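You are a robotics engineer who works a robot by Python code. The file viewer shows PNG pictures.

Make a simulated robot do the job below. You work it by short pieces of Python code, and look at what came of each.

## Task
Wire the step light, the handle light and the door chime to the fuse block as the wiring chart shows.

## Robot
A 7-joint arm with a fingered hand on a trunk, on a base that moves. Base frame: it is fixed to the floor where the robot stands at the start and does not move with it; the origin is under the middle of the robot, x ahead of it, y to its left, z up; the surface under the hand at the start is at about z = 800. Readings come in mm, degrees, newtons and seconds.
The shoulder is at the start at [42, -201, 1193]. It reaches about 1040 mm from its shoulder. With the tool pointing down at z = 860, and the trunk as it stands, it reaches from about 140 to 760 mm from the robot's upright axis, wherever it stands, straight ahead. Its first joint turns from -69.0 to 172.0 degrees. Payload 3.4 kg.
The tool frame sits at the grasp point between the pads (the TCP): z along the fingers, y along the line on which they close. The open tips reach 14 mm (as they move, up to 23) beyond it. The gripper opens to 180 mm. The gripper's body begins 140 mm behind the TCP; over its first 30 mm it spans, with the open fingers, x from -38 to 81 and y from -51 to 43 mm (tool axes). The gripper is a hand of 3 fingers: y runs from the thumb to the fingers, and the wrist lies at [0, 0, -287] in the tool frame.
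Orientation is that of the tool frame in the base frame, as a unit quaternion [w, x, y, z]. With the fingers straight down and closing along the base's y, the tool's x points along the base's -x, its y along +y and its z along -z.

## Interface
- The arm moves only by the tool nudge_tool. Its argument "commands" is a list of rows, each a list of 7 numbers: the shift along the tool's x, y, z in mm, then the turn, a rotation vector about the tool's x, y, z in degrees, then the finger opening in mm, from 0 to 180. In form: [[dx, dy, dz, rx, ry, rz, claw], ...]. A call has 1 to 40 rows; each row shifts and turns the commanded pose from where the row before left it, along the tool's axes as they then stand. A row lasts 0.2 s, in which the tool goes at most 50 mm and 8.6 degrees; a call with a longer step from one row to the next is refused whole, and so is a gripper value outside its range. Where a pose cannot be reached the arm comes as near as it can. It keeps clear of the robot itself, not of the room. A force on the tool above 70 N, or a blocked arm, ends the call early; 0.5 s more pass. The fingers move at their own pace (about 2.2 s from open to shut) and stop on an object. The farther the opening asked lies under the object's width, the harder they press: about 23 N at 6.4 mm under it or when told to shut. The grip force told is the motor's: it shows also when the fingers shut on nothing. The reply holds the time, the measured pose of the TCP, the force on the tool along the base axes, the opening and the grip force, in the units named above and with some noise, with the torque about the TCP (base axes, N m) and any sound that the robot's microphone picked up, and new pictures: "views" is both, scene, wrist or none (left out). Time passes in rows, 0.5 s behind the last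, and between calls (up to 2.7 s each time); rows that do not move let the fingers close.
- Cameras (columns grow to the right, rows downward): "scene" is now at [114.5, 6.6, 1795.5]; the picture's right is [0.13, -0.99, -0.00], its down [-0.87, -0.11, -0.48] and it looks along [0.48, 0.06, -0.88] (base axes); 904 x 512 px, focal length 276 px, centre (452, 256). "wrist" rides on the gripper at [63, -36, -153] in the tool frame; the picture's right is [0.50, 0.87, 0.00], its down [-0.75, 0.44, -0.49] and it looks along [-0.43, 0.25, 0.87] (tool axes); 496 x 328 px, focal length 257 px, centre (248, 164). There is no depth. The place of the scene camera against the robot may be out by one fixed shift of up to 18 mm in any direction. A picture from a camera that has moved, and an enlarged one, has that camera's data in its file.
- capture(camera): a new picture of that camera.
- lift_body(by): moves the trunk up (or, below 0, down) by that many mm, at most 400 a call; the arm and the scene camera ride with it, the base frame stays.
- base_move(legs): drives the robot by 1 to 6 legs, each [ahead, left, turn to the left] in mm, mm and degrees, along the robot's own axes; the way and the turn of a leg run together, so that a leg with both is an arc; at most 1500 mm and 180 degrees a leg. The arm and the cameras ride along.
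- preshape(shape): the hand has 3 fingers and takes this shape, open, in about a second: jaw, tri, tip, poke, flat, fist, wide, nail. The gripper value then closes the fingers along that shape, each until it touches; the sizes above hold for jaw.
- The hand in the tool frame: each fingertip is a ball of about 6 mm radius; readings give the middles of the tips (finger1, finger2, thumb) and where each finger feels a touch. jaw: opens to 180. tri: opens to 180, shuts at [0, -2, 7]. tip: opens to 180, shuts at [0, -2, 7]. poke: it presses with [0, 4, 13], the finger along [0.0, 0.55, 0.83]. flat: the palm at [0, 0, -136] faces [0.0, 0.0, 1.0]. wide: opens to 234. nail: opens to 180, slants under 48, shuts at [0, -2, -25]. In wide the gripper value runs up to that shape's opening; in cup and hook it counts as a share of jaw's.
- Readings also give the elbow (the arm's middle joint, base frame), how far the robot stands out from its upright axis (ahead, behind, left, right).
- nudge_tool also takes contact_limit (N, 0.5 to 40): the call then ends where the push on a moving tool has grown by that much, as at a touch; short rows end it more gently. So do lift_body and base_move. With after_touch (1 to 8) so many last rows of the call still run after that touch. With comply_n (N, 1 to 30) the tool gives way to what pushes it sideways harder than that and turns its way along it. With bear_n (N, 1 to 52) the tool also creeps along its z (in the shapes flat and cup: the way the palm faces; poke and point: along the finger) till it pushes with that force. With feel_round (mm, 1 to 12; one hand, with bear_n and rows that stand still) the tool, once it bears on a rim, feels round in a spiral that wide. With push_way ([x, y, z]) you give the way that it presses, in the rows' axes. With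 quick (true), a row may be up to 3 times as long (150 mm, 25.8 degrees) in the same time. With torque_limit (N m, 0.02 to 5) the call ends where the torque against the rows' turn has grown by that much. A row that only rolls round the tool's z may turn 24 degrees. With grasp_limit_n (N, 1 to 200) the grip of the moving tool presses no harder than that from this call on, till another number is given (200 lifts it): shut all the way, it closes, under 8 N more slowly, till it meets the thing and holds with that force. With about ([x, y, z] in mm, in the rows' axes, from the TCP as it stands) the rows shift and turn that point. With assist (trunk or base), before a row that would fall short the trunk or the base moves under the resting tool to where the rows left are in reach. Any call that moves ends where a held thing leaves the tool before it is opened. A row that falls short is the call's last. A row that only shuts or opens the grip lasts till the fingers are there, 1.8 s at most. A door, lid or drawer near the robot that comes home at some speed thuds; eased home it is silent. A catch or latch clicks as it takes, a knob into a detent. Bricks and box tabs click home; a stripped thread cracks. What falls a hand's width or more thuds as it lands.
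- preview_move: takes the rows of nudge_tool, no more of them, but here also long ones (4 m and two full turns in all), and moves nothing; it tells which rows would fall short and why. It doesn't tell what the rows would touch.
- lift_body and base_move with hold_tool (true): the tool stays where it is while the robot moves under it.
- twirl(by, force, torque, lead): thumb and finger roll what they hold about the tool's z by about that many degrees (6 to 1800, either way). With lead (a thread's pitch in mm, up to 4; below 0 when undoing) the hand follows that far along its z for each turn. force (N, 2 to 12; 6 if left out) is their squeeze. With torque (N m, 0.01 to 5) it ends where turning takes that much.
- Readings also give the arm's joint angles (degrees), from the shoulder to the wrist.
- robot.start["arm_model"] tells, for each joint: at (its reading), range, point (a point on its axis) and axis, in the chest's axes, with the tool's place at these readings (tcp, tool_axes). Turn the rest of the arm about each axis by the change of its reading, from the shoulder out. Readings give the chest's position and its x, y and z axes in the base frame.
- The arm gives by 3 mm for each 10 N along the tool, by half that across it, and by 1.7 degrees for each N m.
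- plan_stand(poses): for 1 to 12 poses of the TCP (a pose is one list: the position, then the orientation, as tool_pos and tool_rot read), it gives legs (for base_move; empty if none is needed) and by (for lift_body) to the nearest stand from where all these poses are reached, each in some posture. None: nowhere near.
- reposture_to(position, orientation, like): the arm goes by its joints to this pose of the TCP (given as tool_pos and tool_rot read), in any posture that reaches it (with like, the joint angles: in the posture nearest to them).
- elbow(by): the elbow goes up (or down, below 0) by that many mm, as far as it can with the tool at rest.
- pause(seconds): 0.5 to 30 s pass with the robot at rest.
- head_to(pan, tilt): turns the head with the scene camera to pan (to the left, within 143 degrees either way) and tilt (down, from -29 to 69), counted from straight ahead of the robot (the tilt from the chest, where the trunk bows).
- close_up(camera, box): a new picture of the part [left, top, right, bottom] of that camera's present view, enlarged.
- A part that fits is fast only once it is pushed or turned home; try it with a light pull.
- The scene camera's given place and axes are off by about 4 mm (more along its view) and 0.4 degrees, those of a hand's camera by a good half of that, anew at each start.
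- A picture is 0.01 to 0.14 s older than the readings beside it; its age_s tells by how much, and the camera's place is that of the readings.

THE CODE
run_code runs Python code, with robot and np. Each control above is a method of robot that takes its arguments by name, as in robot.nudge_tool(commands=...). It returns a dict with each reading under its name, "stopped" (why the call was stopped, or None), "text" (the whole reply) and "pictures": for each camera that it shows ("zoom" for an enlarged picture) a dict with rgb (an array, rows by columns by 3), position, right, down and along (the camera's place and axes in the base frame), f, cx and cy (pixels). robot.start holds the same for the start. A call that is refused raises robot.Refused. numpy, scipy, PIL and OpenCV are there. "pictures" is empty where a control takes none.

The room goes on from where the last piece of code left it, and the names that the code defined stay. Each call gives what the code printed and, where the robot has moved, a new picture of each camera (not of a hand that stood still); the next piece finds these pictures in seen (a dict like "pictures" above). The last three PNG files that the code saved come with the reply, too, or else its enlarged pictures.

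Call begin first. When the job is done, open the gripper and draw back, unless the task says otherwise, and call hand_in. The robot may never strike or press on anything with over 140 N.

Request:
begin()

```text
The code runs in /workdir/runs/start0.
time: 0.0
tool_pos: [509.6, 122.3, 1189.3]
tool_rot: [-0.001, 0.0, 1.0, 0.001]
contact_force: [0.7, -0.4, 0.0]
wrist_torque: [-0.03, 0.01, -0.02]
opening: 180.0
finger_force: 0.0
shape: jaw
fingertips: [[83.1, 48.2, 8.6], [-83.7, 47.6, 6.7], [-0.4, -96.2, 6.7]]
joint angles: [111.2, 3.2, -66.0, 85.6, 106.7, -115.2, -0.3]
elbow: [408.4, -193.5, 1317.0]
trunk travel left (down, up): [-300.0, 242.0]
robot x, y, heading: [2.3, -6.0, 0.1]
stands out: [602.0, 256.0, 239.0, 275.0]
chest position: [26.2, -2.1, 1194.1]
chest axes: [[0.9971, 0.0001, -0.0756], [0.0, 1.0, 0.0016], [0.0756, -0.0016, 0.9971]]
head pan, tilt: [7.2, 61.0]
at 0 s; pictures: scene, wrist
```

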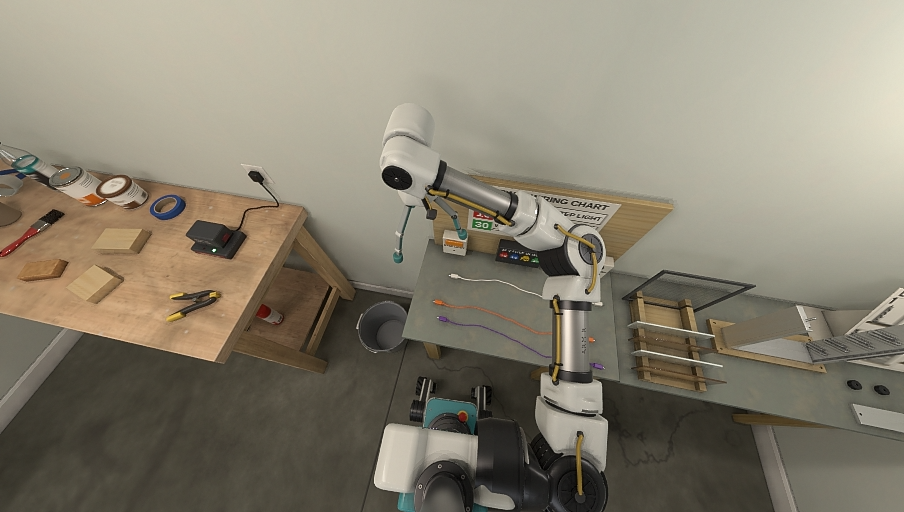

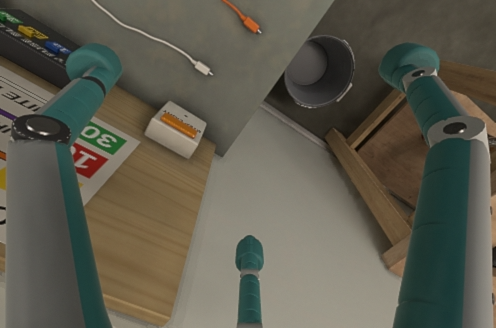

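```python
print(robot.start.keys())
print(robot.start['arm_model'])
for k,v in robot.start['pictures'].items():
    print(k,{a:b for a,b in v.items() if a!='rgb'})
r=robot.close_up(camera='scene',box=[400,160,700,400])
print(r['text'])
```

```text
dict_keys(['stopped', 'text', 'time', 'tool_pos', 'tool_rot', 'contact_force', 'wrist_torque', 'opening', 'finger_force', 'shape', 'fingertips', 'joint angles', 'elbow', 'trunk travel left (down, up)', 'robot x, y, heading', 'stands out', 'chest position', 'chest axes', 'head pan, tilt', 'pictures', 'arm_model'])
{'at': [111.21, 3.22, -66.01, 85.63, 106.66, -115.18, -0.26], 'range': [[-66.0, 170.0], [-23.0, 147.0], [-147.0, 147.0], [2.0, 144.0], [-164.0, 164.0], [-115.0, 115.0], [-172.0, 172.0]], 'point': [[15.7, -124.2, 0.6], [15.7, -199.1, 0.7], [123.0, -205.5, 42.8], [370.1, -191.2, 153.7], [396.8, -92.2, 212.4], [455.8, 126.3, 319.6], [460.1, 126.2, 264.7]], 'axis': [[-0.0001, -1.0, 0.0016], [0.365, -0.0015, -0.931], [0.9295, -0.0556, 0.3646], [-0.3548, -0.4046, 0.8429], [-0.0294, 0.9059, 0.4224], [0.997, -0.0038, 0.0776], [0.0776, -0.0022, -0.997]], 'slides': [False, False, False, False, False, False, False], 'tcp': [478.1, 125.7, 33.2], 'tool_axes': [[-0.997, -0.0006, -0.0776], [-0.0005, 1.0, -0.0022], [0.0776, -0.0022, -0.997]]}
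scene {'position': array([ 114.5,    6.6, 1795.5]), 'right': array([ 0.1255, -0.9921, -0.002 ]), 'down': array([-0.8691, -0.109 , -0.4825]), 'along': array([ 0.4784,  0.0623, -0.8759]), 'f': 276.3, 'cx': 452.0, 'cy': 256.0, 'age_s': 0.015}
wrist {'position': array([ 447.1,   85.7, 1340.8]), 'right': array([-0.5011,  0.8654,  0.0015]), 'down': array([0.7541, 0.4357, 0.4914]), 'along': array([ 0.4246,  0.2473, -0.8709]), 'f': 256.6, 'cx': 248.0, 'cy': 164.0, 'age_s': 0.018}
2.13 times; it has an f, cx and cy of its own
at 0 s; pictures: 002_zoom.png
```

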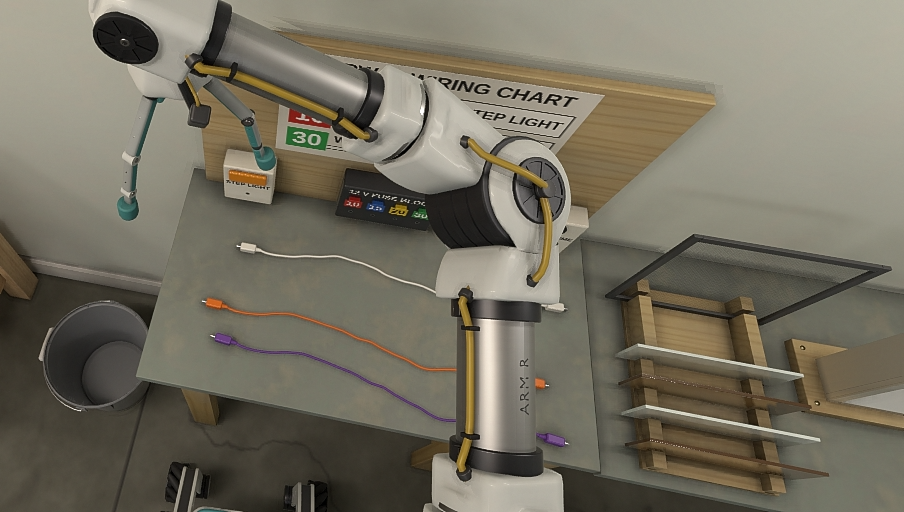

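```python
from scipy.spatial.transform import Rotation as Rot
import cv2, PIL.Image as Image
np.set_printoptions(precision=2,suppress=True,linewidth=160)
def q2R(q): return Rot.from_quat([q[1],q[2],q[3],q[0]]).as_matrix()
def R2q(R):
    q=Rot.from_matrix(R).as_quat(); return [float(q[3]),float(q[0]),float(q[1]),float(q[2])]
S={'last':robot.start,'claw':180.0}
def upd(r):
    if 'tool_pos' in r: S['last']=r
    return r
def pose():
    r=S['last']; return np.array(r['tool_pos'],float), q2R(r['tool_rot'])
def ray(c,u,v):
    d=np.array(c['along'])+(u-c['cx'])/c['f']*np.array(c['right'])+(v-c['cy'])/c['f']*np.array(c['down'])
    return np.array(c['position'],float), d/np.linalg.norm(d)
def onz(c,u,v,z):
    o,d=ray(c,u,v); return o+d*(z-o[2])/d[2]
def onx(c,u,v,x):
    o,d=ray(c,u,v); return o+d*(x-o[0])/d[0]
def proj(c,p):
    d=np.array(p,float)-np.array(c['position']); z=d@np.array(c['along'])
    return np.array([c['cx']+c['f']*(d@np.array(c['right']))/z, c['cy']+c['f']*(d@np.array(c['down']))/z])
def tri(obs):
    A=np.zeros((3,3));b=np.zeros(3)
    for c,u,v in obs:
        o,d=ray(c,u,v); M=np.eye(3)-np.outer(d,d); A+=M;b+=M@o
    p=np.linalg.solve(A,b)
    return p,[np.round(proj(c,p)-[u,v],1) for c,u,v in obs]
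def rows_to(p0,R0,p1,R1,claw,step=35,ang=6):
    rv=Rot.from_matrix(R0.T@R1).as_rotvec()
    n=int(max(1,np.ceil(np.linalg.norm(p1-p0)/step),np.ceil(np.degrees(np.linalg.norm(rv))/ang)))
    rows=[];R=R0.copy()
    dR=Rot.from_rotvec(rv/n).as_matrix()
    for i in range(n):
        d=R.T@((p1-p0)/n)
        rows.append([*map(float,d),*map(float,np.degrees(rv/n)),float(claw)])
        R=R@dR
    return rows
def brief(r):
    print('t',r.get('time'),'pos',r['tool_pos'],'rot',r['tool_rot'],'F',r['contact_force'],'T',r['wrist_torque'],'open',r['opening'],'ff',r['finger_force'],'stop',r['stopped'])
c=robot.start['pictures']['scene']
z=r['pictures']['zoom']
for name,(u,v) in dict(tl=(197,168),bl=(138,378),br=(600,472),w1=(245,247),w2=(555,307),o1=(212,302),o2=(542,383),p1=(222,339),p2=(555,440),fb=(335,215),sl=(225,200)).items():
    print(name,onz(z,u,v,800))
p,R=pose()
rows=rows_to(p,R,np.array([300,-450,1200.]),R,180)
print(robot.preview_move(commands=rows)['text'])
```

```text
tl [730.06 178.89 800.  ]
bl [310.92 208.98 800.  ]
br [ 260.3  -527.65  800.  ]
w1 [570.05  62.32 800.  ]
w2 [ 522.99 -492.75  800.  ]
o1 [456.83 106.98 800.  ]
o2 [ 386.41 -454.78  800.  ]
p1 [393.35  79.98 800.  ]
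p2 [ 298.89 -464.81  800.  ]
fb [658.04 -99.85 800.  ]
sl [664.44 113.14 800.  ]
would fall short: row 16, 17, 18 (row 16: joint 1, 6 at its end (1 is at the shoulder); short by 37.0 mm and 0.0 degrees; another posture of the arm reaches the last pose; with assist the robot looks for a place from which the rows are in reach)
fingertips at the last pose, as now bent (base frame): [[217.0, -402.0, 1193.0], [383.0, -401.0, 1193.0], [300.0, -545.0, 1193.0]]
at 0 s; pictures: scene, wrist
```

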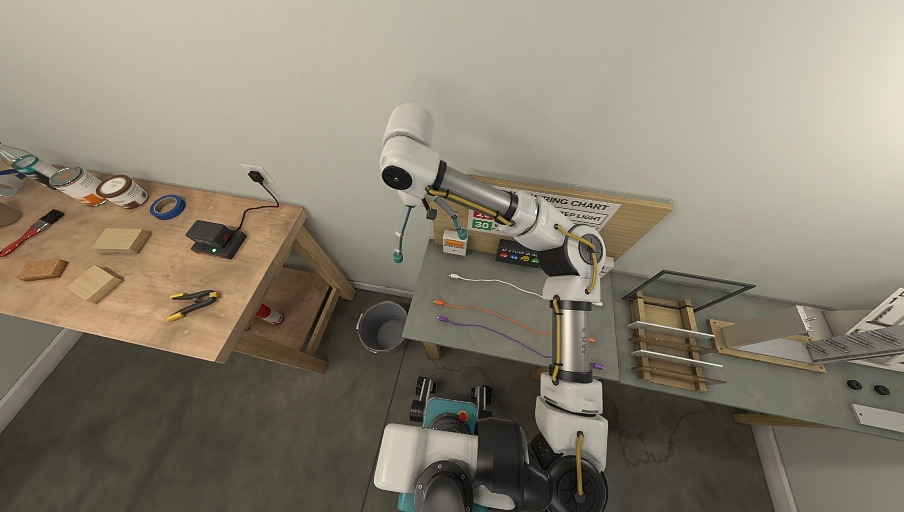

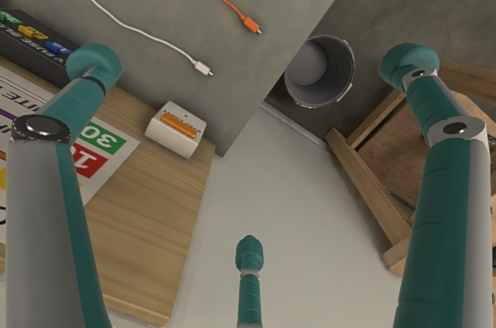

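```python
def goto(p1,R1=None,claw=None,step=35,ang=6,check=True,views='none',**kw):
    p0,R0=pose()
    if R1 is None: R1=R0
    if claw is None: claw=S['claw']
    rows=rows_to(p0,R0,np.array(p1,float),R1,claw,step,ang)
    if check:
        t=robot.preview_move(commands=rows[:40])['text']
        if 'fall short' in t.split('\n')[0] and 'no row' not in t.split('\n')[0].lower():
            print('PREVIEW',t); return None
    S['claw']=claw
    for i in range(0,len(rows),40):
        r=upd(robot.nudge_tool(commands=rows[i:i+40],views=views,**kw))
        if r['stopped']: break
    brief(r); return r
RD=np.array([[-1,0,0],[0,1,0],[0,0,-1.]])
p,R=pose()
for tgt in ([400,-450,1130],[400,-520,1130],[350,-550,1130]):
    print(robot.preview_move(commands=rows_to(p,R,np.array(tgt,float),RD,180))['text'])
```

```text
every row is in reach
fingertips at the last pose, as now bent (base frame): [[317.0, -402.0, 1124.0], [483.0, -402.0, 1124.0], [400.0, -546.0, 1125.0]]
would fall short: row 19 (row 19: joint 1, 6 at its end (1 is at the shoulder); short by 23.0 mm and 0.0 degrees; another posture of the arm reaches the last pose; with assist the robot looks for a place from which the rows are in reach)
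fingertips at the last pose, as now bent (base frame): [[315.0, -471.0, 1124.0], [481.0, -471.0, 1124.0], [398.0, -615.0, 1125.0]]
would fall short: row 17, 18, 19, 20 (row 17: joint 1, 6 at its end (1 is at the shoulder); short by 19.0 mm and 0.0 degrees; another posture of the arm reaches the last pose; with assist the robot looks for a place from which the rows are in reach)
fingertips at the last pose, as now bent (base frame): [[266.0, -501.0, 1124.0], [432.0, -501.0, 1125.0], [349.0, -645.0, 1125.0]]
at 0 s; pictures: scene, wrist
```

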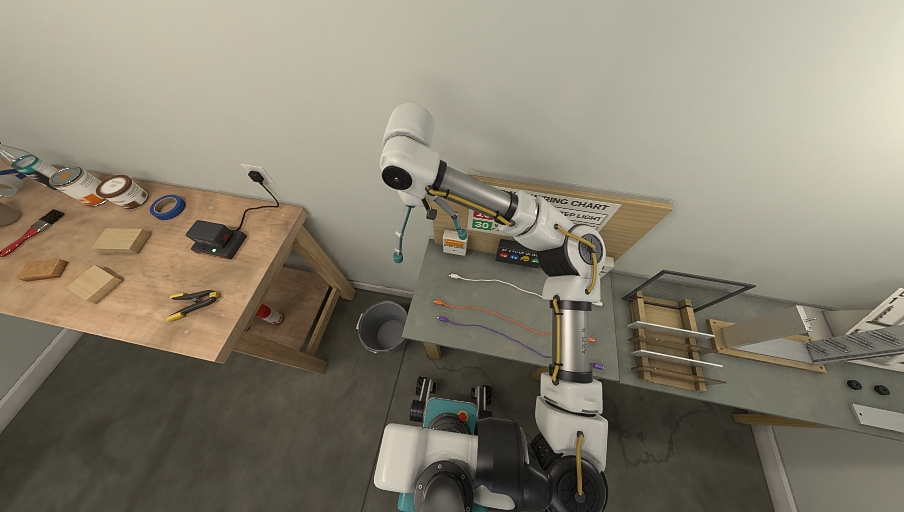

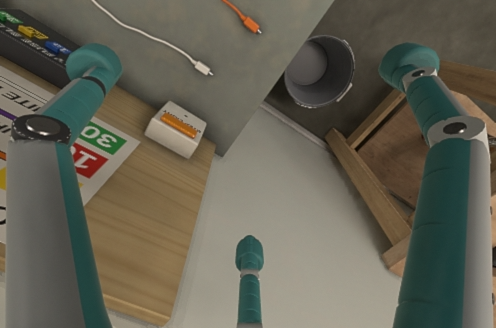

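```python
r=goto([400,-450,1130],RD)
r=upd(robot.head_to(pan=-15,tilt=55)); print(r['text'])
r=robot.close_up(camera='scene',box=[300,130,600,380])
```

```text
t 4.9 pos [398.8, -451.0, 1131.6] rot [0.001, 0.0, 1.0, -0.001] F [1.4, 1.2, -0.2] T [-0.01, -0.01, 0.02] open 180.0 ff 0.0 stop None
time: 6.1
tool_pos: [398.8, -450.9, 1131.8]
tool_rot: [0.001, 0.0, 1.0, -0.001]
contact_force: [0.2, -0.9, 0.3]
wrist_torque: [0.01, -0.02, 0.0]
opening: 180.0
finger_force: 0.0
shape: jaw
fingertips: [[83.1, 48.2, 8.6], [-83.7, 47.6, 6.7], [-0.4, -96.2, 6.7]]
joint angles: [155.9, 81.6, -116.9, 119.1, 114.8, -115.5, -49.1]
elbow: [97.4, -578.9, 1258.4]
trunk travel left (down, up): [-300.0, 242.0]
robot x, y, heading: [2.3, -6.0, 0.1]
stands out: [490.0, 256.0, 239.0, 660.0]
chest position: [24.0, -5.8, 1192.0]
chest axes: [[0.9971, 0.0004, -0.0755], [0.0, 1.0, 0.0059], [0.0755, -0.0059, 0.9971]]
head pan, tilt: [-15.0, 55.1]
at 6 s; pictures: scene, wrist, 012_zoom.png
```

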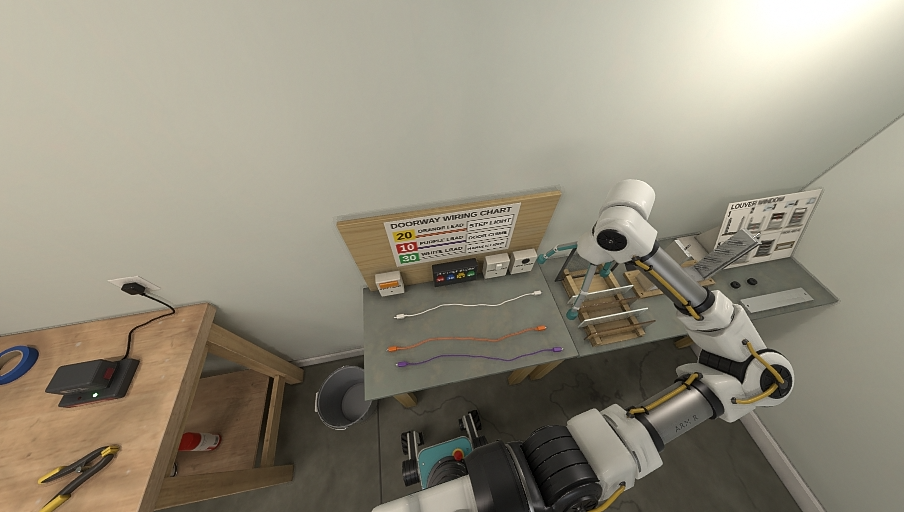

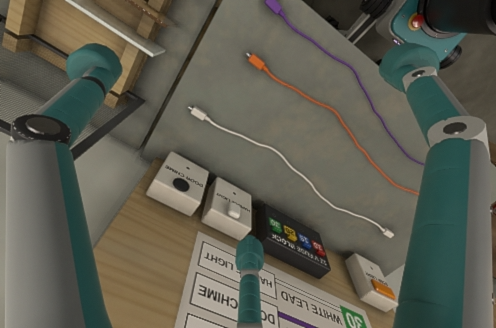

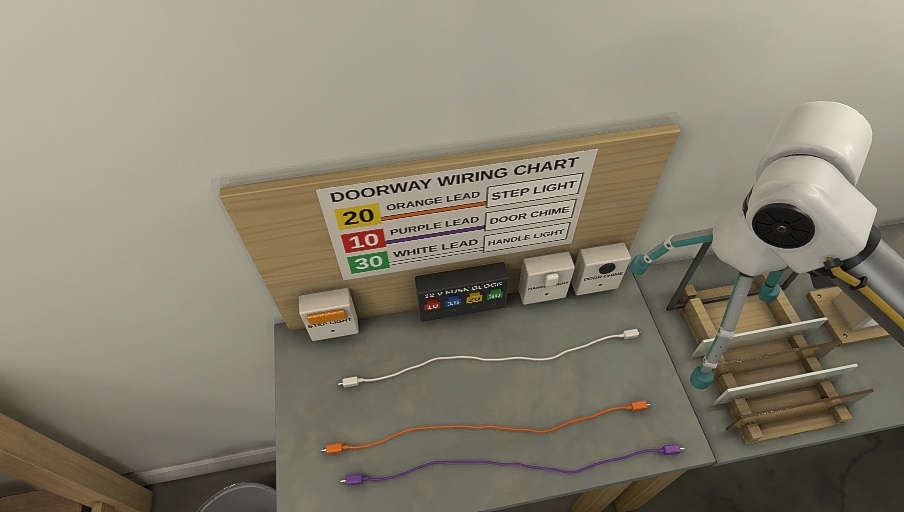

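```python
Z={}
Z['a']=robot.close_up(camera='scene',box=[420,235,550,305])['pictures']['zoom']
Z['b']=robot.close_up(camera='scene',box=[360,255,470,380])['pictures']['zoom']
Z['c']=robot.close_up(camera='scene',box=[480,275,590,365])['pictures']['zoom']
for k in Z: print(k,{a:b for a,b in Z[k].items() if a!='rgb'})
```

```text
a {'position': array([ 118.9,  -32.2, 1801.8]), 'right': array([-0.26, -0.97, -0.01]), 'down': array([-0.79,  0.22, -0.57]), 'along': array([ 0.55, -0.14, -0.82]), 'f': 1921.5, 'cx': 222.5, 'cy': 158.6, 'age_s': 0.02}
b {'position': array([ 118.9,  -32.2, 1801.8]), 'right': array([-0.26, -0.97, -0.01]), 'down': array([-0.79,  0.22, -0.57]), 'along': array([ 0.55, -0.14, -0.82]), 'f': 1131.8, 'cx': 603.6, 'cy': 4.1, 'age_s': 0.02}
c {'position': array([ 118.9,  -32.2, 1801.8]), 'right': array([-0.26, -0.97, -0.01]), 'down': array([-0.79,  0.22, -0.57]), 'along': array([ 0.55, -0.14, -0.82]), 'f': 1572.0, 'cx': -20.2, 'cy': -108.1, 'age_s': 0.02}
at 6 s; pictures: 014_zoom.png, 015_zoom.png, 016_zoom.png
```

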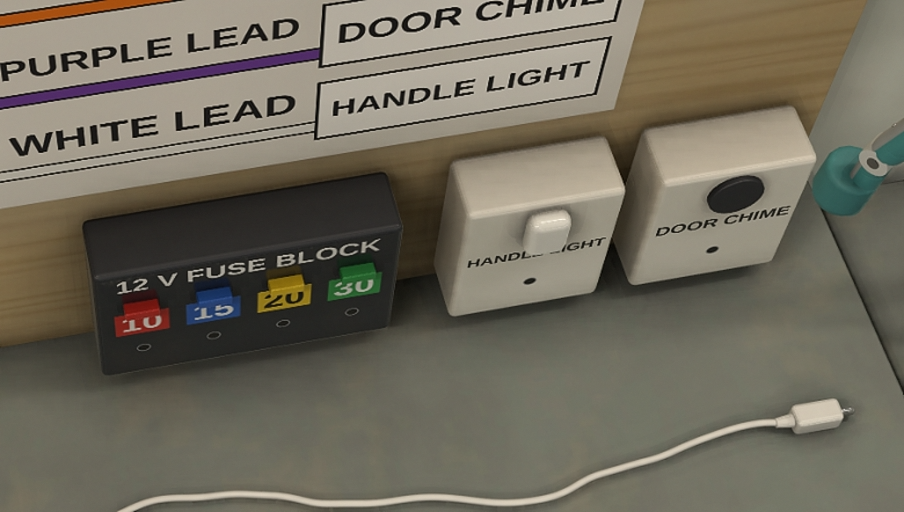

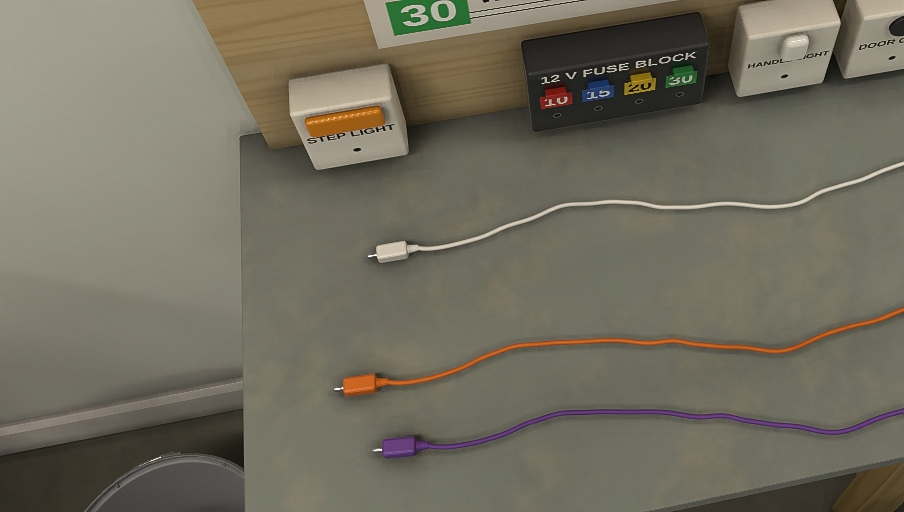

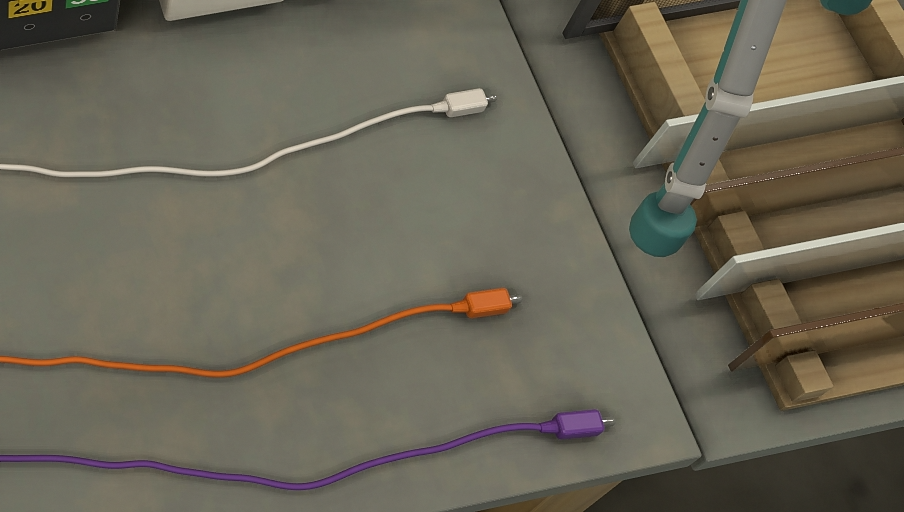

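```python
b=Z['b'];cc=Z['c'];a=Z['a']
for n,(cam,pts) in dict(wL=(b,[(368,256),(377,254),(407,250),(419,248)]),oL=(b,[(334,389),(343,386),(376,383),(388,382)]),pL=(b,[(373,451),(383,448),(416,446),(428,445)]),
   wR=(cc,[(496,98),(486,100),(446,105),(432,108)]),oR=(cc,[(521,298),(511,300),(467,305),(452,307)]),pR=(cc,[(613,422),(603,423),(557,426),(541,427)])).items():
    print(n,[onz(cam,u,v,807).round(0).tolist() for u,v in pts])
print('board base',onz(b,272,149,800),onz(b,520,112,800),onz(a,0,346,800),onz(a,420,280,800))
for sh in ['jaw','tri','tip','nail']:
    r=upd(robot.preshape(shape=sh)); print(sh,r['opening'],r['fingertips'])
    for o in [60,40,28,16,8]:
        r=upd(robot.nudge_tool(commands=[[0,0,0,0,0,0,o]]*2,views='none')); print('  ',o,r['opening'],r['fingertips'])
S['claw']=8
```

```text
wL [[569.0, 78.0, 807.0], [569.0, 70.0, 807.0], [565.0, 43.0, 807.0], [564.0, 31.0, 807.0]]
oL [[456.0, 125.0, 807.0], [456.0, 117.0, 807.0], [451.0, 89.0, 807.0], [449.0, 78.0, 807.0]]
pL [[396.0, 99.0, 807.0], [396.0, 91.0, 807.0], [390.0, 64.0, 807.0], [389.0, 54.0, 807.0]]
wR [[520.0, -511.0, 807.0], [520.0, -504.0, 807.0], [524.0, -475.0, 807.0], [525.0, -464.0, 807.0]]
oR [[382.0, -463.0, 807.0], [383.0, -456.0, 807.0], [387.0, -427.0, 807.0], [389.0, -417.0, 807.0]]
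pR [[295.0, -482.0, 807.0], [296.0, -476.0, 807.0], [301.0, -448.0, 807.0], [303.0, -438.0, 807.0]]
board base [708.57 154.99 800.  ] [684.96 -91.4  800.  ] [694.73 -44.53 800.  ] [ 672.69 -299.8   800.  ]
jaw 180.0 [[83.1, 48.2, 8.6], [-83.7, 47.6, 6.7], [-0.4, -96.2, 6.7]]
   60 60.0 [[30.8, 17.7, 7.1], [-31.5, 19.0, 6.9], [0.4, -36.0, 6.8]]
   40 41.1 [[23.6, 12.4, 7.1], [-22.2, 13.2, 7.0], [-0.4, -26.9, 6.8]]
   28 28.8 [[17.4, 9.8, 6.7], [-18.0, 9.7, 6.9], [0.5, -19.9, 6.9]]
   16 15.5 [[11.6, 6.5, 6.4], [-12.2, 7.0, 7.4], [0.0, -13.3, 7.3]]
   8 7.5 [[7.6, 4.5, 7.2], [-7.1, 3.8, 6.1], [0.1, -9.1, 6.5]]
tri 179.0 [[83.5, 48.9, 6.6], [-83.1, 48.2, 8.7], [0.3, -95.4, 7.5]]
   60 59.2 [[31.2, 17.8, 7.2], [-30.9, 17.5, 6.9], [0.5, -35.6, 6.9]]
   40 38.9 [[23.1, 12.7, 8.9], [-22.0, 12.7, 6.7], [0.6, -26.5, 6.5]]
   28 27.3 [[17.0, 10.3, 6.9], [-17.7, 9.9, 8.1], [0.3, -20.9, 6.4]]
   16 16.9 [[11.7, 7.3, 6.4], [-11.8, 6.7, 7.0], [-0.4, -14.0, 6.2]]
   8 8.5 [[9.3, 4.7, 7.0], [-7.9, 5.0, 7.0], [0.2, -10.5, 7.0]]
tip 179.3 [[82.6, 47.3, 7.1], [-82.0, 48.2, 7.3], [0.2, -95.3, 7.1]]
   60 59.0 [[30.6, 18.0, 7.1], [-31.1, 18.0, 6.4], [-0.2, -35.8, 8.3]]
   40 40.3 [[23.3, 13.6, 6.8], [-23.3, 13.9, 7.4], [0.1, -26.4, 7.1]]
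   28 28.9 [[17.1, 9.8, 6.5], [-16.7, 9.9, 6.6], [0.8, -21.1, 6.4]]
   16 14.4 [[10.8, 7.2, 6.6], [-10.5, 7.1, 6.5], [0.0, -12.8, 6.5]]
   8 9.1 [[8.4, 5.2, 7.2], [-8.8, 4.4, 6.4], [-0.1, -10.7, 6.3]]
nail 179.9 [[82.6, 48.4, 8.2], [-82.8, 47.2, 8.0], [0.0, -95.4, 8.7]]
   60 59.8 [[30.7, 16.7, -9.2], [-31.6, 17.8, -9.3], [0.5, -36.3, -8.7]]
   40 40.4 [[23.7, 12.8, -25.5], [-23.0, 13.3, -24.7], [0.3, -27.2, -25.4]]
   28 28.8 [[18.0, 10.8, -24.3], [-16.8, 11.1, -25.0], [0.1, -21.4, -25.2]]
   16 14.0 [[10.2, 5.4, -26.0], [-10.5, 5.9, -26.1], [-0.5, -12.4, -25.7]]
   8 8.2 [[9.2, 5.0, -24.7], [-8.8, 5.3, -25.1], [0.1, -9.9, -25.6]]
at 37 s; pictures: scene, wrist
```

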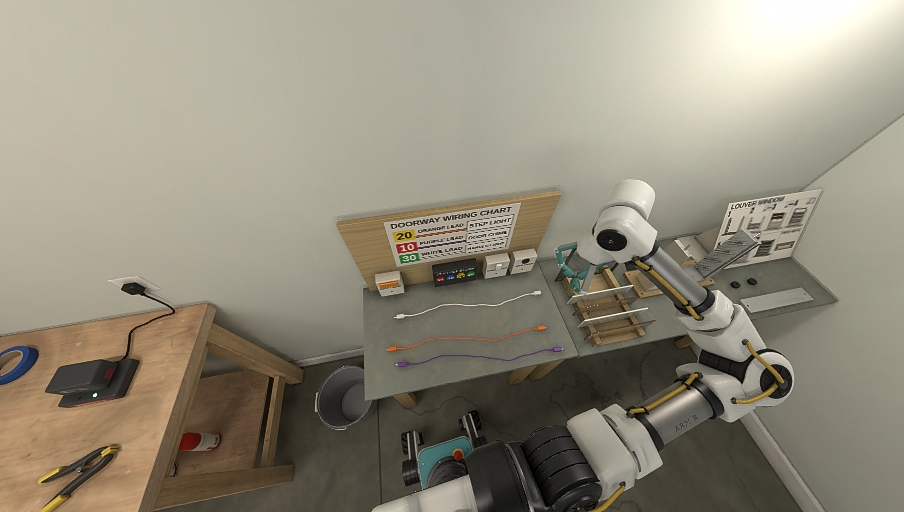

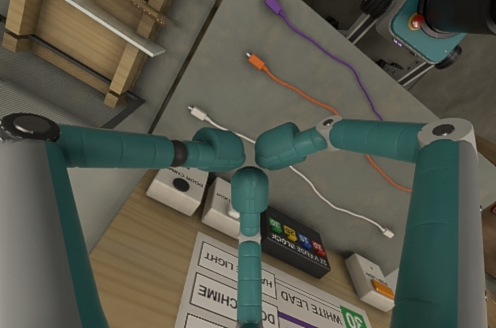

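```python
robot.close_up(camera='wrist',box=[170,100,330,230])
r=upd(robot.preshape(shape='jaw'))
r=upd(robot.nudge_tool(commands=[[0,0,0,0,0,0,16]]*2,views='none'));S['claw']=16
print(r['fingertips'])
robot.close_up(camera='wrist',box=[170,70,330,200])
robot.close_up(camera='scene',box=[530,220,640,320])
```

```text
[[12.9, 7.2, 8.2], [-13.0, 7.2, 8.0], [0.1, -14.4, 8.1]]
at 41 s; pictures: scene, wrist, 042_zoom.png, 045_zoom.png, 046_zoom.png
```

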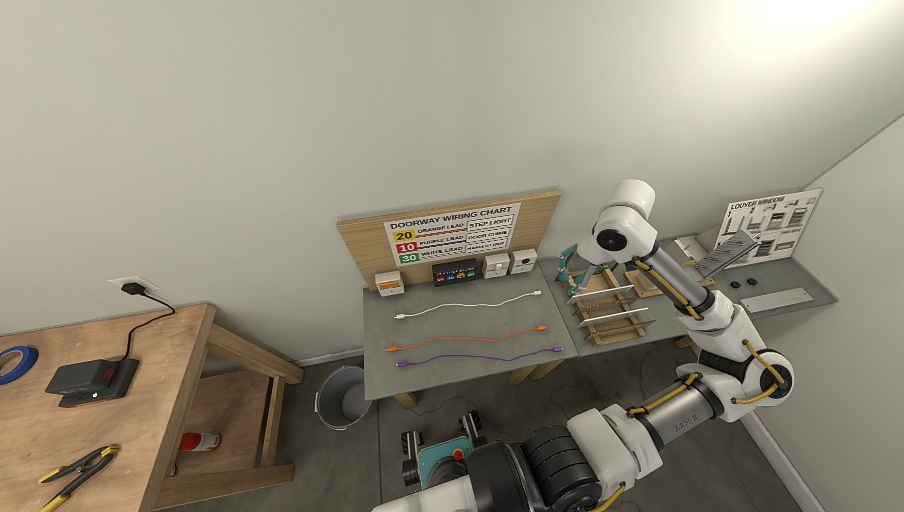

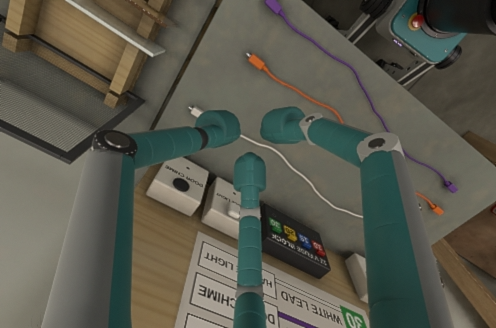

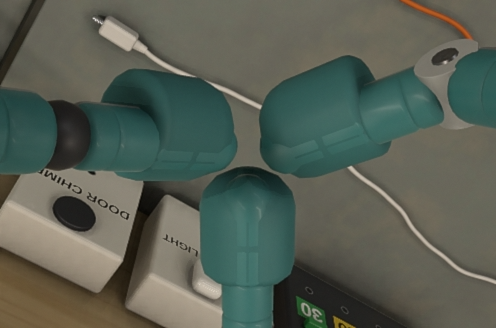

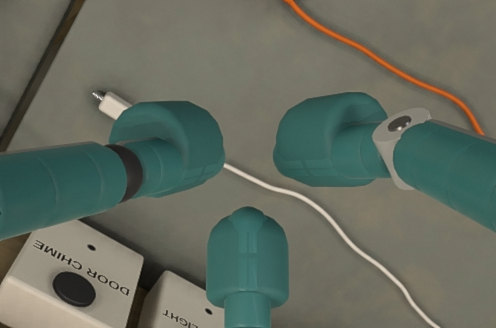

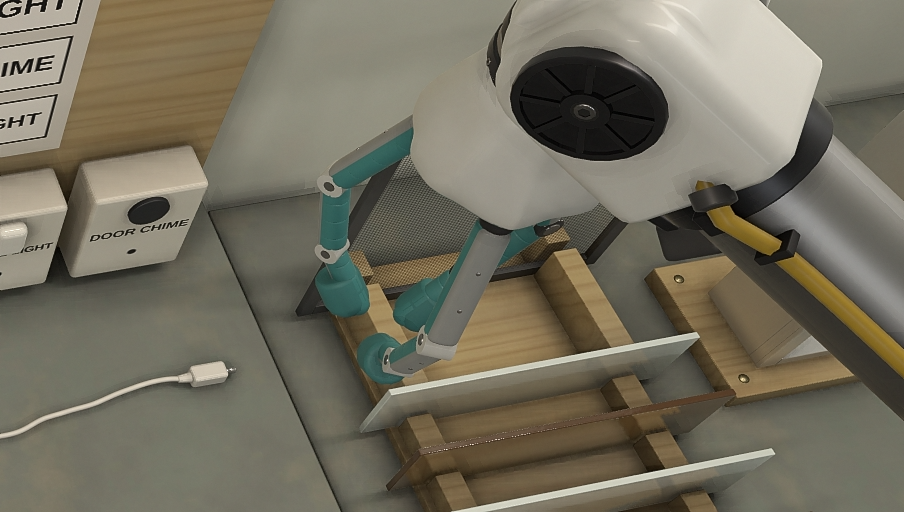

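```python
w=seen['wrist']
p,R=pose()
def cam_tool(c,p=None,R=None):
    if p is None: p,R=pose()
    d=dict(c); d['position']=R.T@(np.array(c['position'])-p)
    for k in ('right','down','along'): d[k]=R.T@np.array(c[k])
    return d
wt=cam_tool(w); print({a:b for a,b in wt.items() if a!='rgb'})
def onplane(c,u,v,p0,n):
    o,d=ray(c,u,v); n=np.array(n,float); return o+d*((np.array(p0)-o)@n)/(d@n)
for n,(u,v) in dict(tip=(232,133),tipend=(240,133),padtop=(215,109),padbot=(210,148),dj=(202,138),mj=(114,148),prox=(90,300)).items():
    print(n,onplane(wt,u,v,[0,0,0],[1,0,0]))
print([proj(wt,t) for t in S['last']['fingertips']])
im=cv2.resize(w['rgb'],None,fx=3,fy=3,interpolation=cv2.INTER_CUBIC)
for rr in range(0,101,10):
    for zz in range(-120,21,10):
        u,v=proj(wt,[0,-rr,zz]); cv2.circle(im,(int(u*3+1),int(v*3+1)),2,(255,255,0) if (rr%50 and zz%50) else (255,0,0),-1)
Image.fromarray(im).save('g.png')
```

```text
{'position': array([  63.4 ,  -36.8 , -152.45]), 'right': array([ 0.5 ,  0.87, -0.  ]), 'down': array([-0.75,  0.43, -0.49]), 'along': array([-0.43,  0.25,  0.87]), 'f': 256.6, 'cx': 248.0, 'cy': 164.0, 'age_s': 0.036}
tip [  0.   -12.27   9.01]
tipend [ 0.   -6.28 16.2 ]
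padtop [  0.   -28.43  36.37]
padbot [  0.   -23.84 -26.06]
dj [  0.   -29.78 -19.29]
mj [  0.   -59.75 -62.97]
prox [   0.    -39.88 -118.26]
[array([266.6 , 131.45]), array([247.35, 160.9 ]), array([229.2 , 131.92])]
at 41 s; pictures: g.png
```

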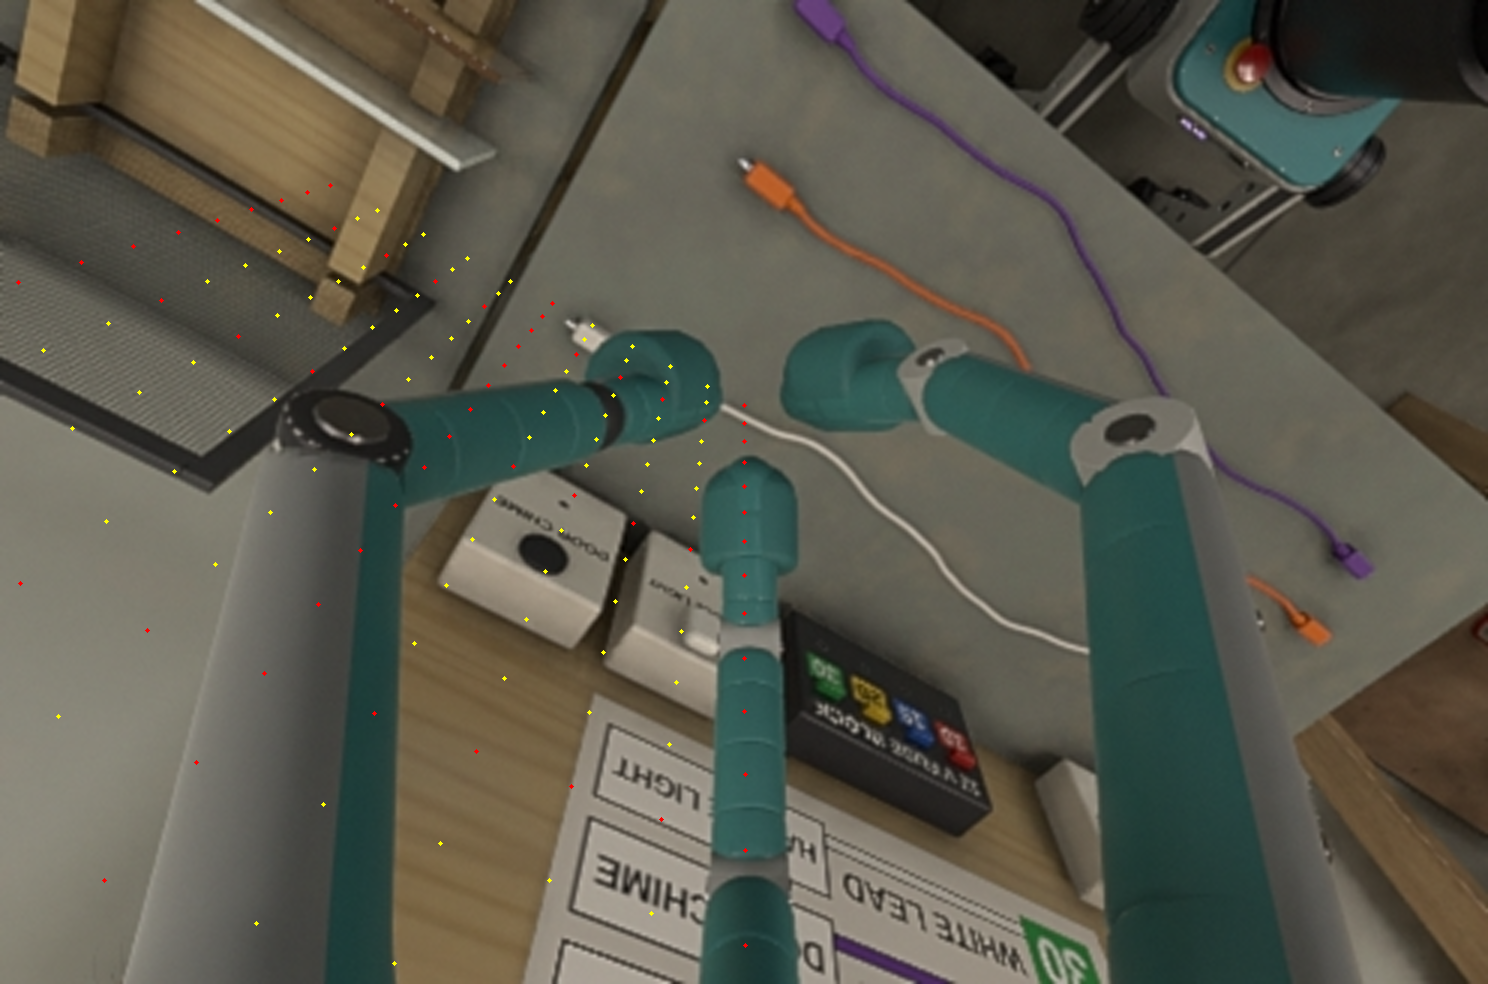

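```python
def Rxz(x,z):
    z=np.array(z,float);z/=np.linalg.norm(z);x=np.array(x,float);x-=z*(x@z);x/=np.linalg.norm(x);return np.column_stack([x,np.cross(z,x),z])
R1=Rxz([-0.567,0,0.823],[0,1,0])
r=goto([430,-50,1330],R1,step=30,ang=5)
if r:
    print(r['joint angles'],r['elbow'])
    c=robot.capture(camera='scene')['pictures']['scene']
    p,R=pose(); u,v=proj(c,p-R[:,2]*70)
    Z['side']=robot.close_up(camera='scene',box=[u-85,v-50,u+85,v+50])['pictures']['zoom']
```

```text
t 45.6 pos [431.1, -49.8, 1329.3] rot [-0.332, 0.328, 0.627, 0.624] F [-0.4, 0.7, -0.3] T [-0.05, 0.0, -0.03] open 15.2 ff 0.0 stop None
[89.7, 72.4, -50.6, 122.8, 164.2, -45.1, 10.1] [183.9, -561.1, 1196.2]
at 46 s; pictures: scene, wrist, 051_zoom.png
```

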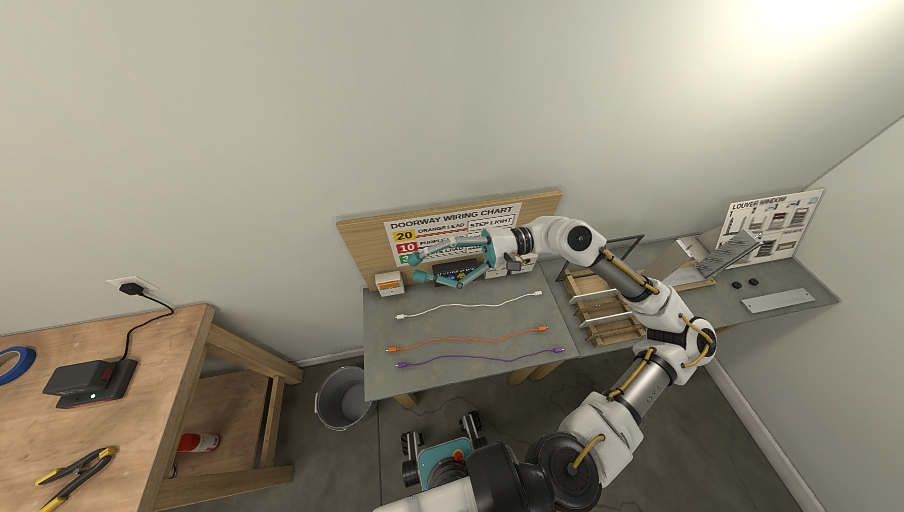

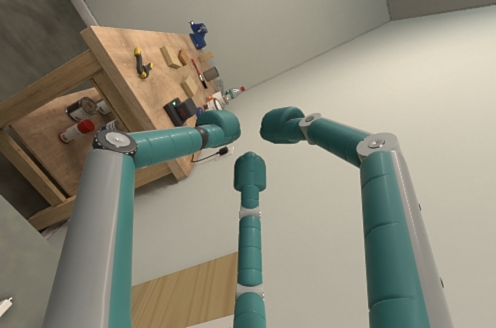

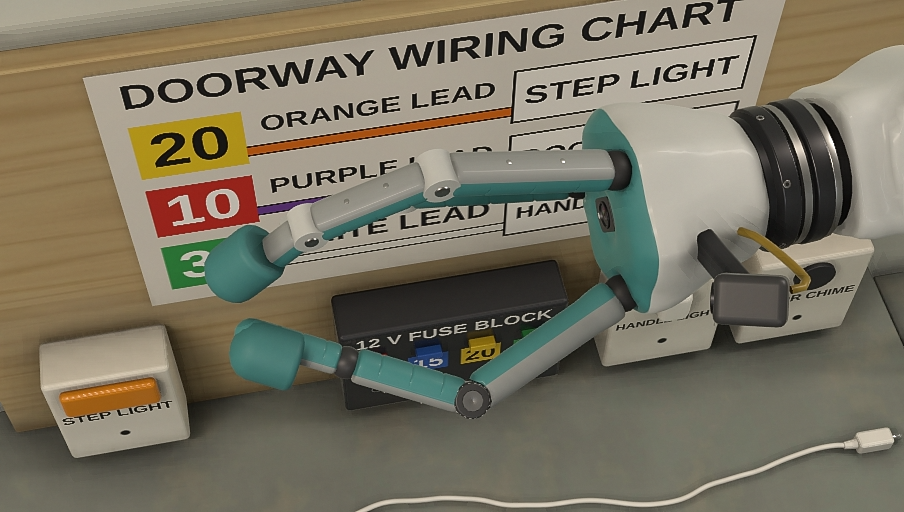

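```python
def sidegrid(name):
    c=robot.capture(camera='scene')['pictures']['scene']
    p,R=pose(); u,v=proj(c,p-R[:,2]*55)
    z=robot.close_up(camera='scene',box=[u-60,v-36,u+60,v+36])['pictures']['zoom']
    zt=cam_tool(z); im=z['rgb'].copy()
    for rr in range(-90,61,10):
        for zz in range(-150,31,10):
            u,v=proj(zt,[0,rr,zz]); cv2.circle(im,(int(round(u)),int(round(v))),2,(255,255,0) if (rr%50 and zz%50) else (255,0,0),-1)
    for t in S['last']['fingertips']:
        u,v=proj(zt,t); cv2.circle(im,(int(round(u)),int(round(v))),4,(255,0,255),-1)
    Image.fromarray(im).save(name); return zt
zt=sidegrid('g1.png')
upd(robot.preshape(shape='tip')); r=upd(robot.nudge_tool(commands=[[0,0,0,0,0,0,16]]*4,views='none'))
zt2=sidegrid('g2.png')
upd(robot.preshape(shape='poke')); r=upd(robot.pause(seconds=0.5)); print(r['fingertips'],r['opening'])
zt3=sidegrid('g3.png')
```

```text
[[13.9, 7.5, -46.5], [-14.3, 8.4, -47.0], [0.0, 0.3, 6.8]] 0.0
at 52 s; pictures: scene, wrist, g1.png, g2.png, g3.png
```

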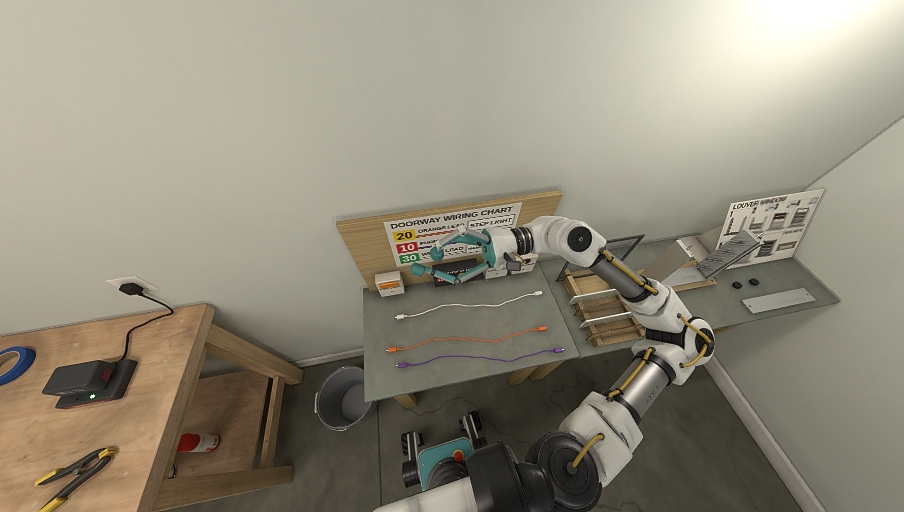

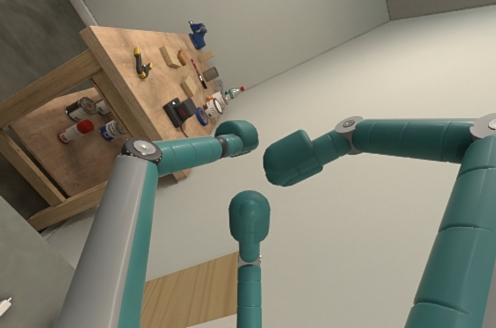

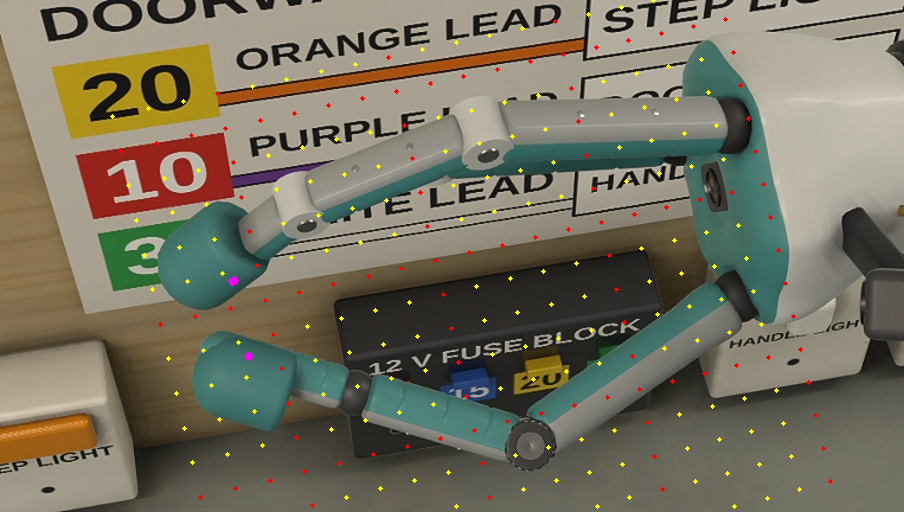

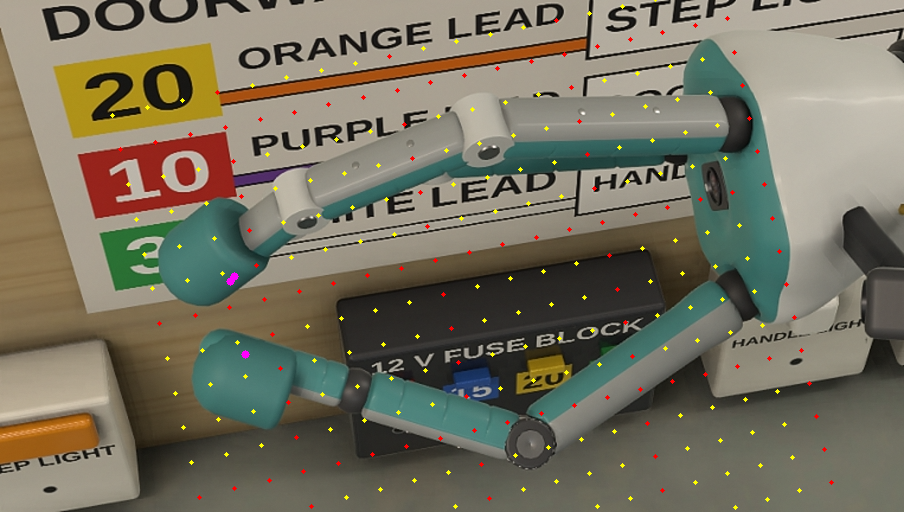

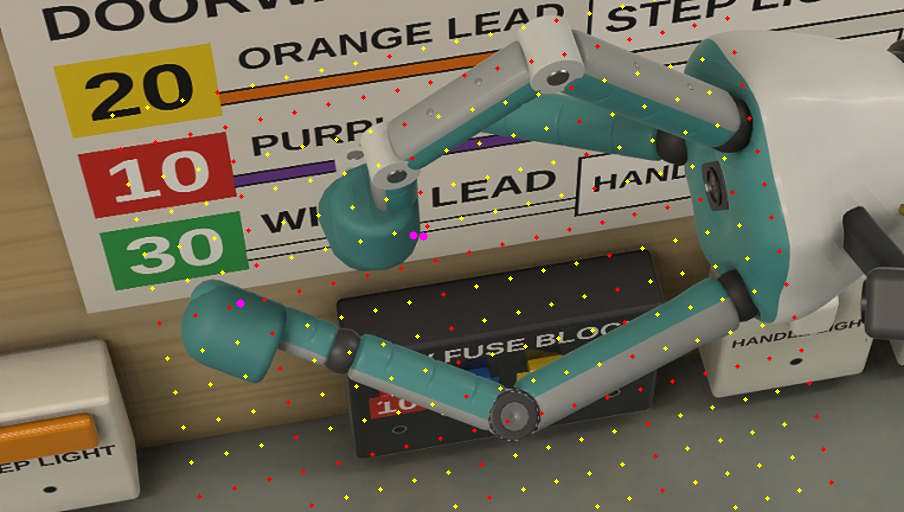

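```python
upd(robot.preshape(shape='jaw'))
yaw=np.radians(-5.0); D=np.array([np.cos(yaw),np.sin(yaw),0]); L=np.array([-np.sin(yaw),np.cos(yaw),0]); UP=np.array([0,0,1.])
def Rtilt(t,d=None,roll=0):
    d=D if d is None else np.array(d,float)
    t=np.radians(t); R=Rxz(-d*np.cos(t)-UP*np.sin(t), d*np.sin(t)-UP*np.cos(t))
    return R@Rot.from_euler('z',roll,degrees=True).as_matrix()
S['claw']=130
r=goto([470,-330,1100],Rtilt(25,roll=30),claw=130,step=30,ang=5)
if r: r=goto([500,-330,930],Rtilt(30,roll=30),step=25,ang=5)
print(r['joint angles'],r['elbow'])
V={}
def snap(name,cam='wrist'):
    V[name]=robot.capture(camera=cam)['pictures'][cam]; V[name]['pose']=pose(); return V[name]
c=snap('s1')
```

```text
t 57.4 pos [469.1, -329.6, 1100.2] rot [0.212, 0.296, 0.93, 0.048] F [-0.1, -0.3, 0.2] T [-0.01, 0.04, -0.01] open 132.5 ff 0.1 stop None
PREVIEW would fall short: row 2, 3, 4, 5, 6, 7 (row 2: joint 4 at its end (1 is at the shoulder); short by 13.0 mm and 1.0 degrees; another posture of the arm reaches the last pose; with assist the robot looks for a place from which the rows are in reach)
fingertips at the last pose, as now bent (base frame): [[477.0, -267.0, 904.0], [565.0, -336.0, 958.0], [467.0, -390.0, 905.0]]
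Traceback (most recent call last):
  File "code11", line 10, in <module>
    print(r['joint angles'],r['elbow'])
          ~^^^^^^^^^^^^^^^^
TypeError: 'NoneType' object is not subscriptable
at 57 s; pictures: scene, wrist
```

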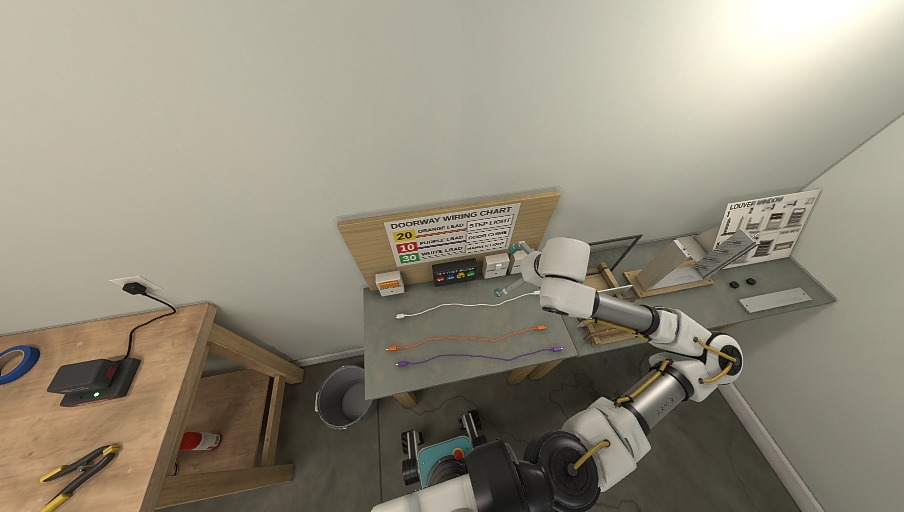

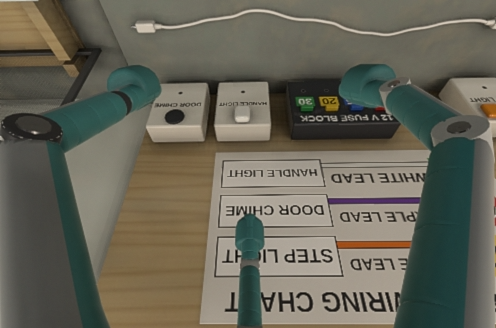

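```python
V={}
def snap(name,cam='wrist'):
    V[name]=robot.capture(camera=cam)['pictures'][cam]; V[name]['pose']=pose(); return V[name]
snap('s0')
r=upd(robot.head_to(pan=140,tilt=60)); Image.fromarray(r['pictures']['scene']['rgb']).save('b1.png')
r=upd(robot.head_to(pan=-140,tilt=60)); Image.fromarray(r['pictures']['scene']['rgb']).save('b2.png')
r=upd(robot.head_to(pan=-10,tilt=55))
print(r['text'])
```

```text
time: 67.0
tool_pos: [469.1, -330.0, 1099.7]
tool_rot: [0.212, 0.296, 0.93, 0.048]
contact_force: [0.0, 0.6, 0.5]
wrist_torque: [-0.05, -0.03, 0.01]
opening: 132.5
finger_force: 0.1
shape: jaw
fingertips: [[61.7, 35.0, 8.3], [-62.9, 36.0, 8.1], [0.1, -71.4, 8.2]]
joint angles: [92.9, 79.7, -57.3, 142.5, 91.5, -99.8, 6.2]
elbow: [137.4, -570.8, 1209.3]
trunk travel left (down, up): [-300.0, 242.0]
robot x, y, heading: [2.3, -6.0, 0.1]
stands out: [545.0, 256.0, 239.0, 656.0]
chest position: [24.0, -6.1, 1194.6]
chest axes: [[0.9973, 0.0004, -0.073], [0.0, 1.0, 0.0054], [0.073, -0.0054, 0.9973]]
head pan, tilt: [-10.1, 54.9]
at 67 s; pictures: scene, wrist, b1.png, b2.png
```

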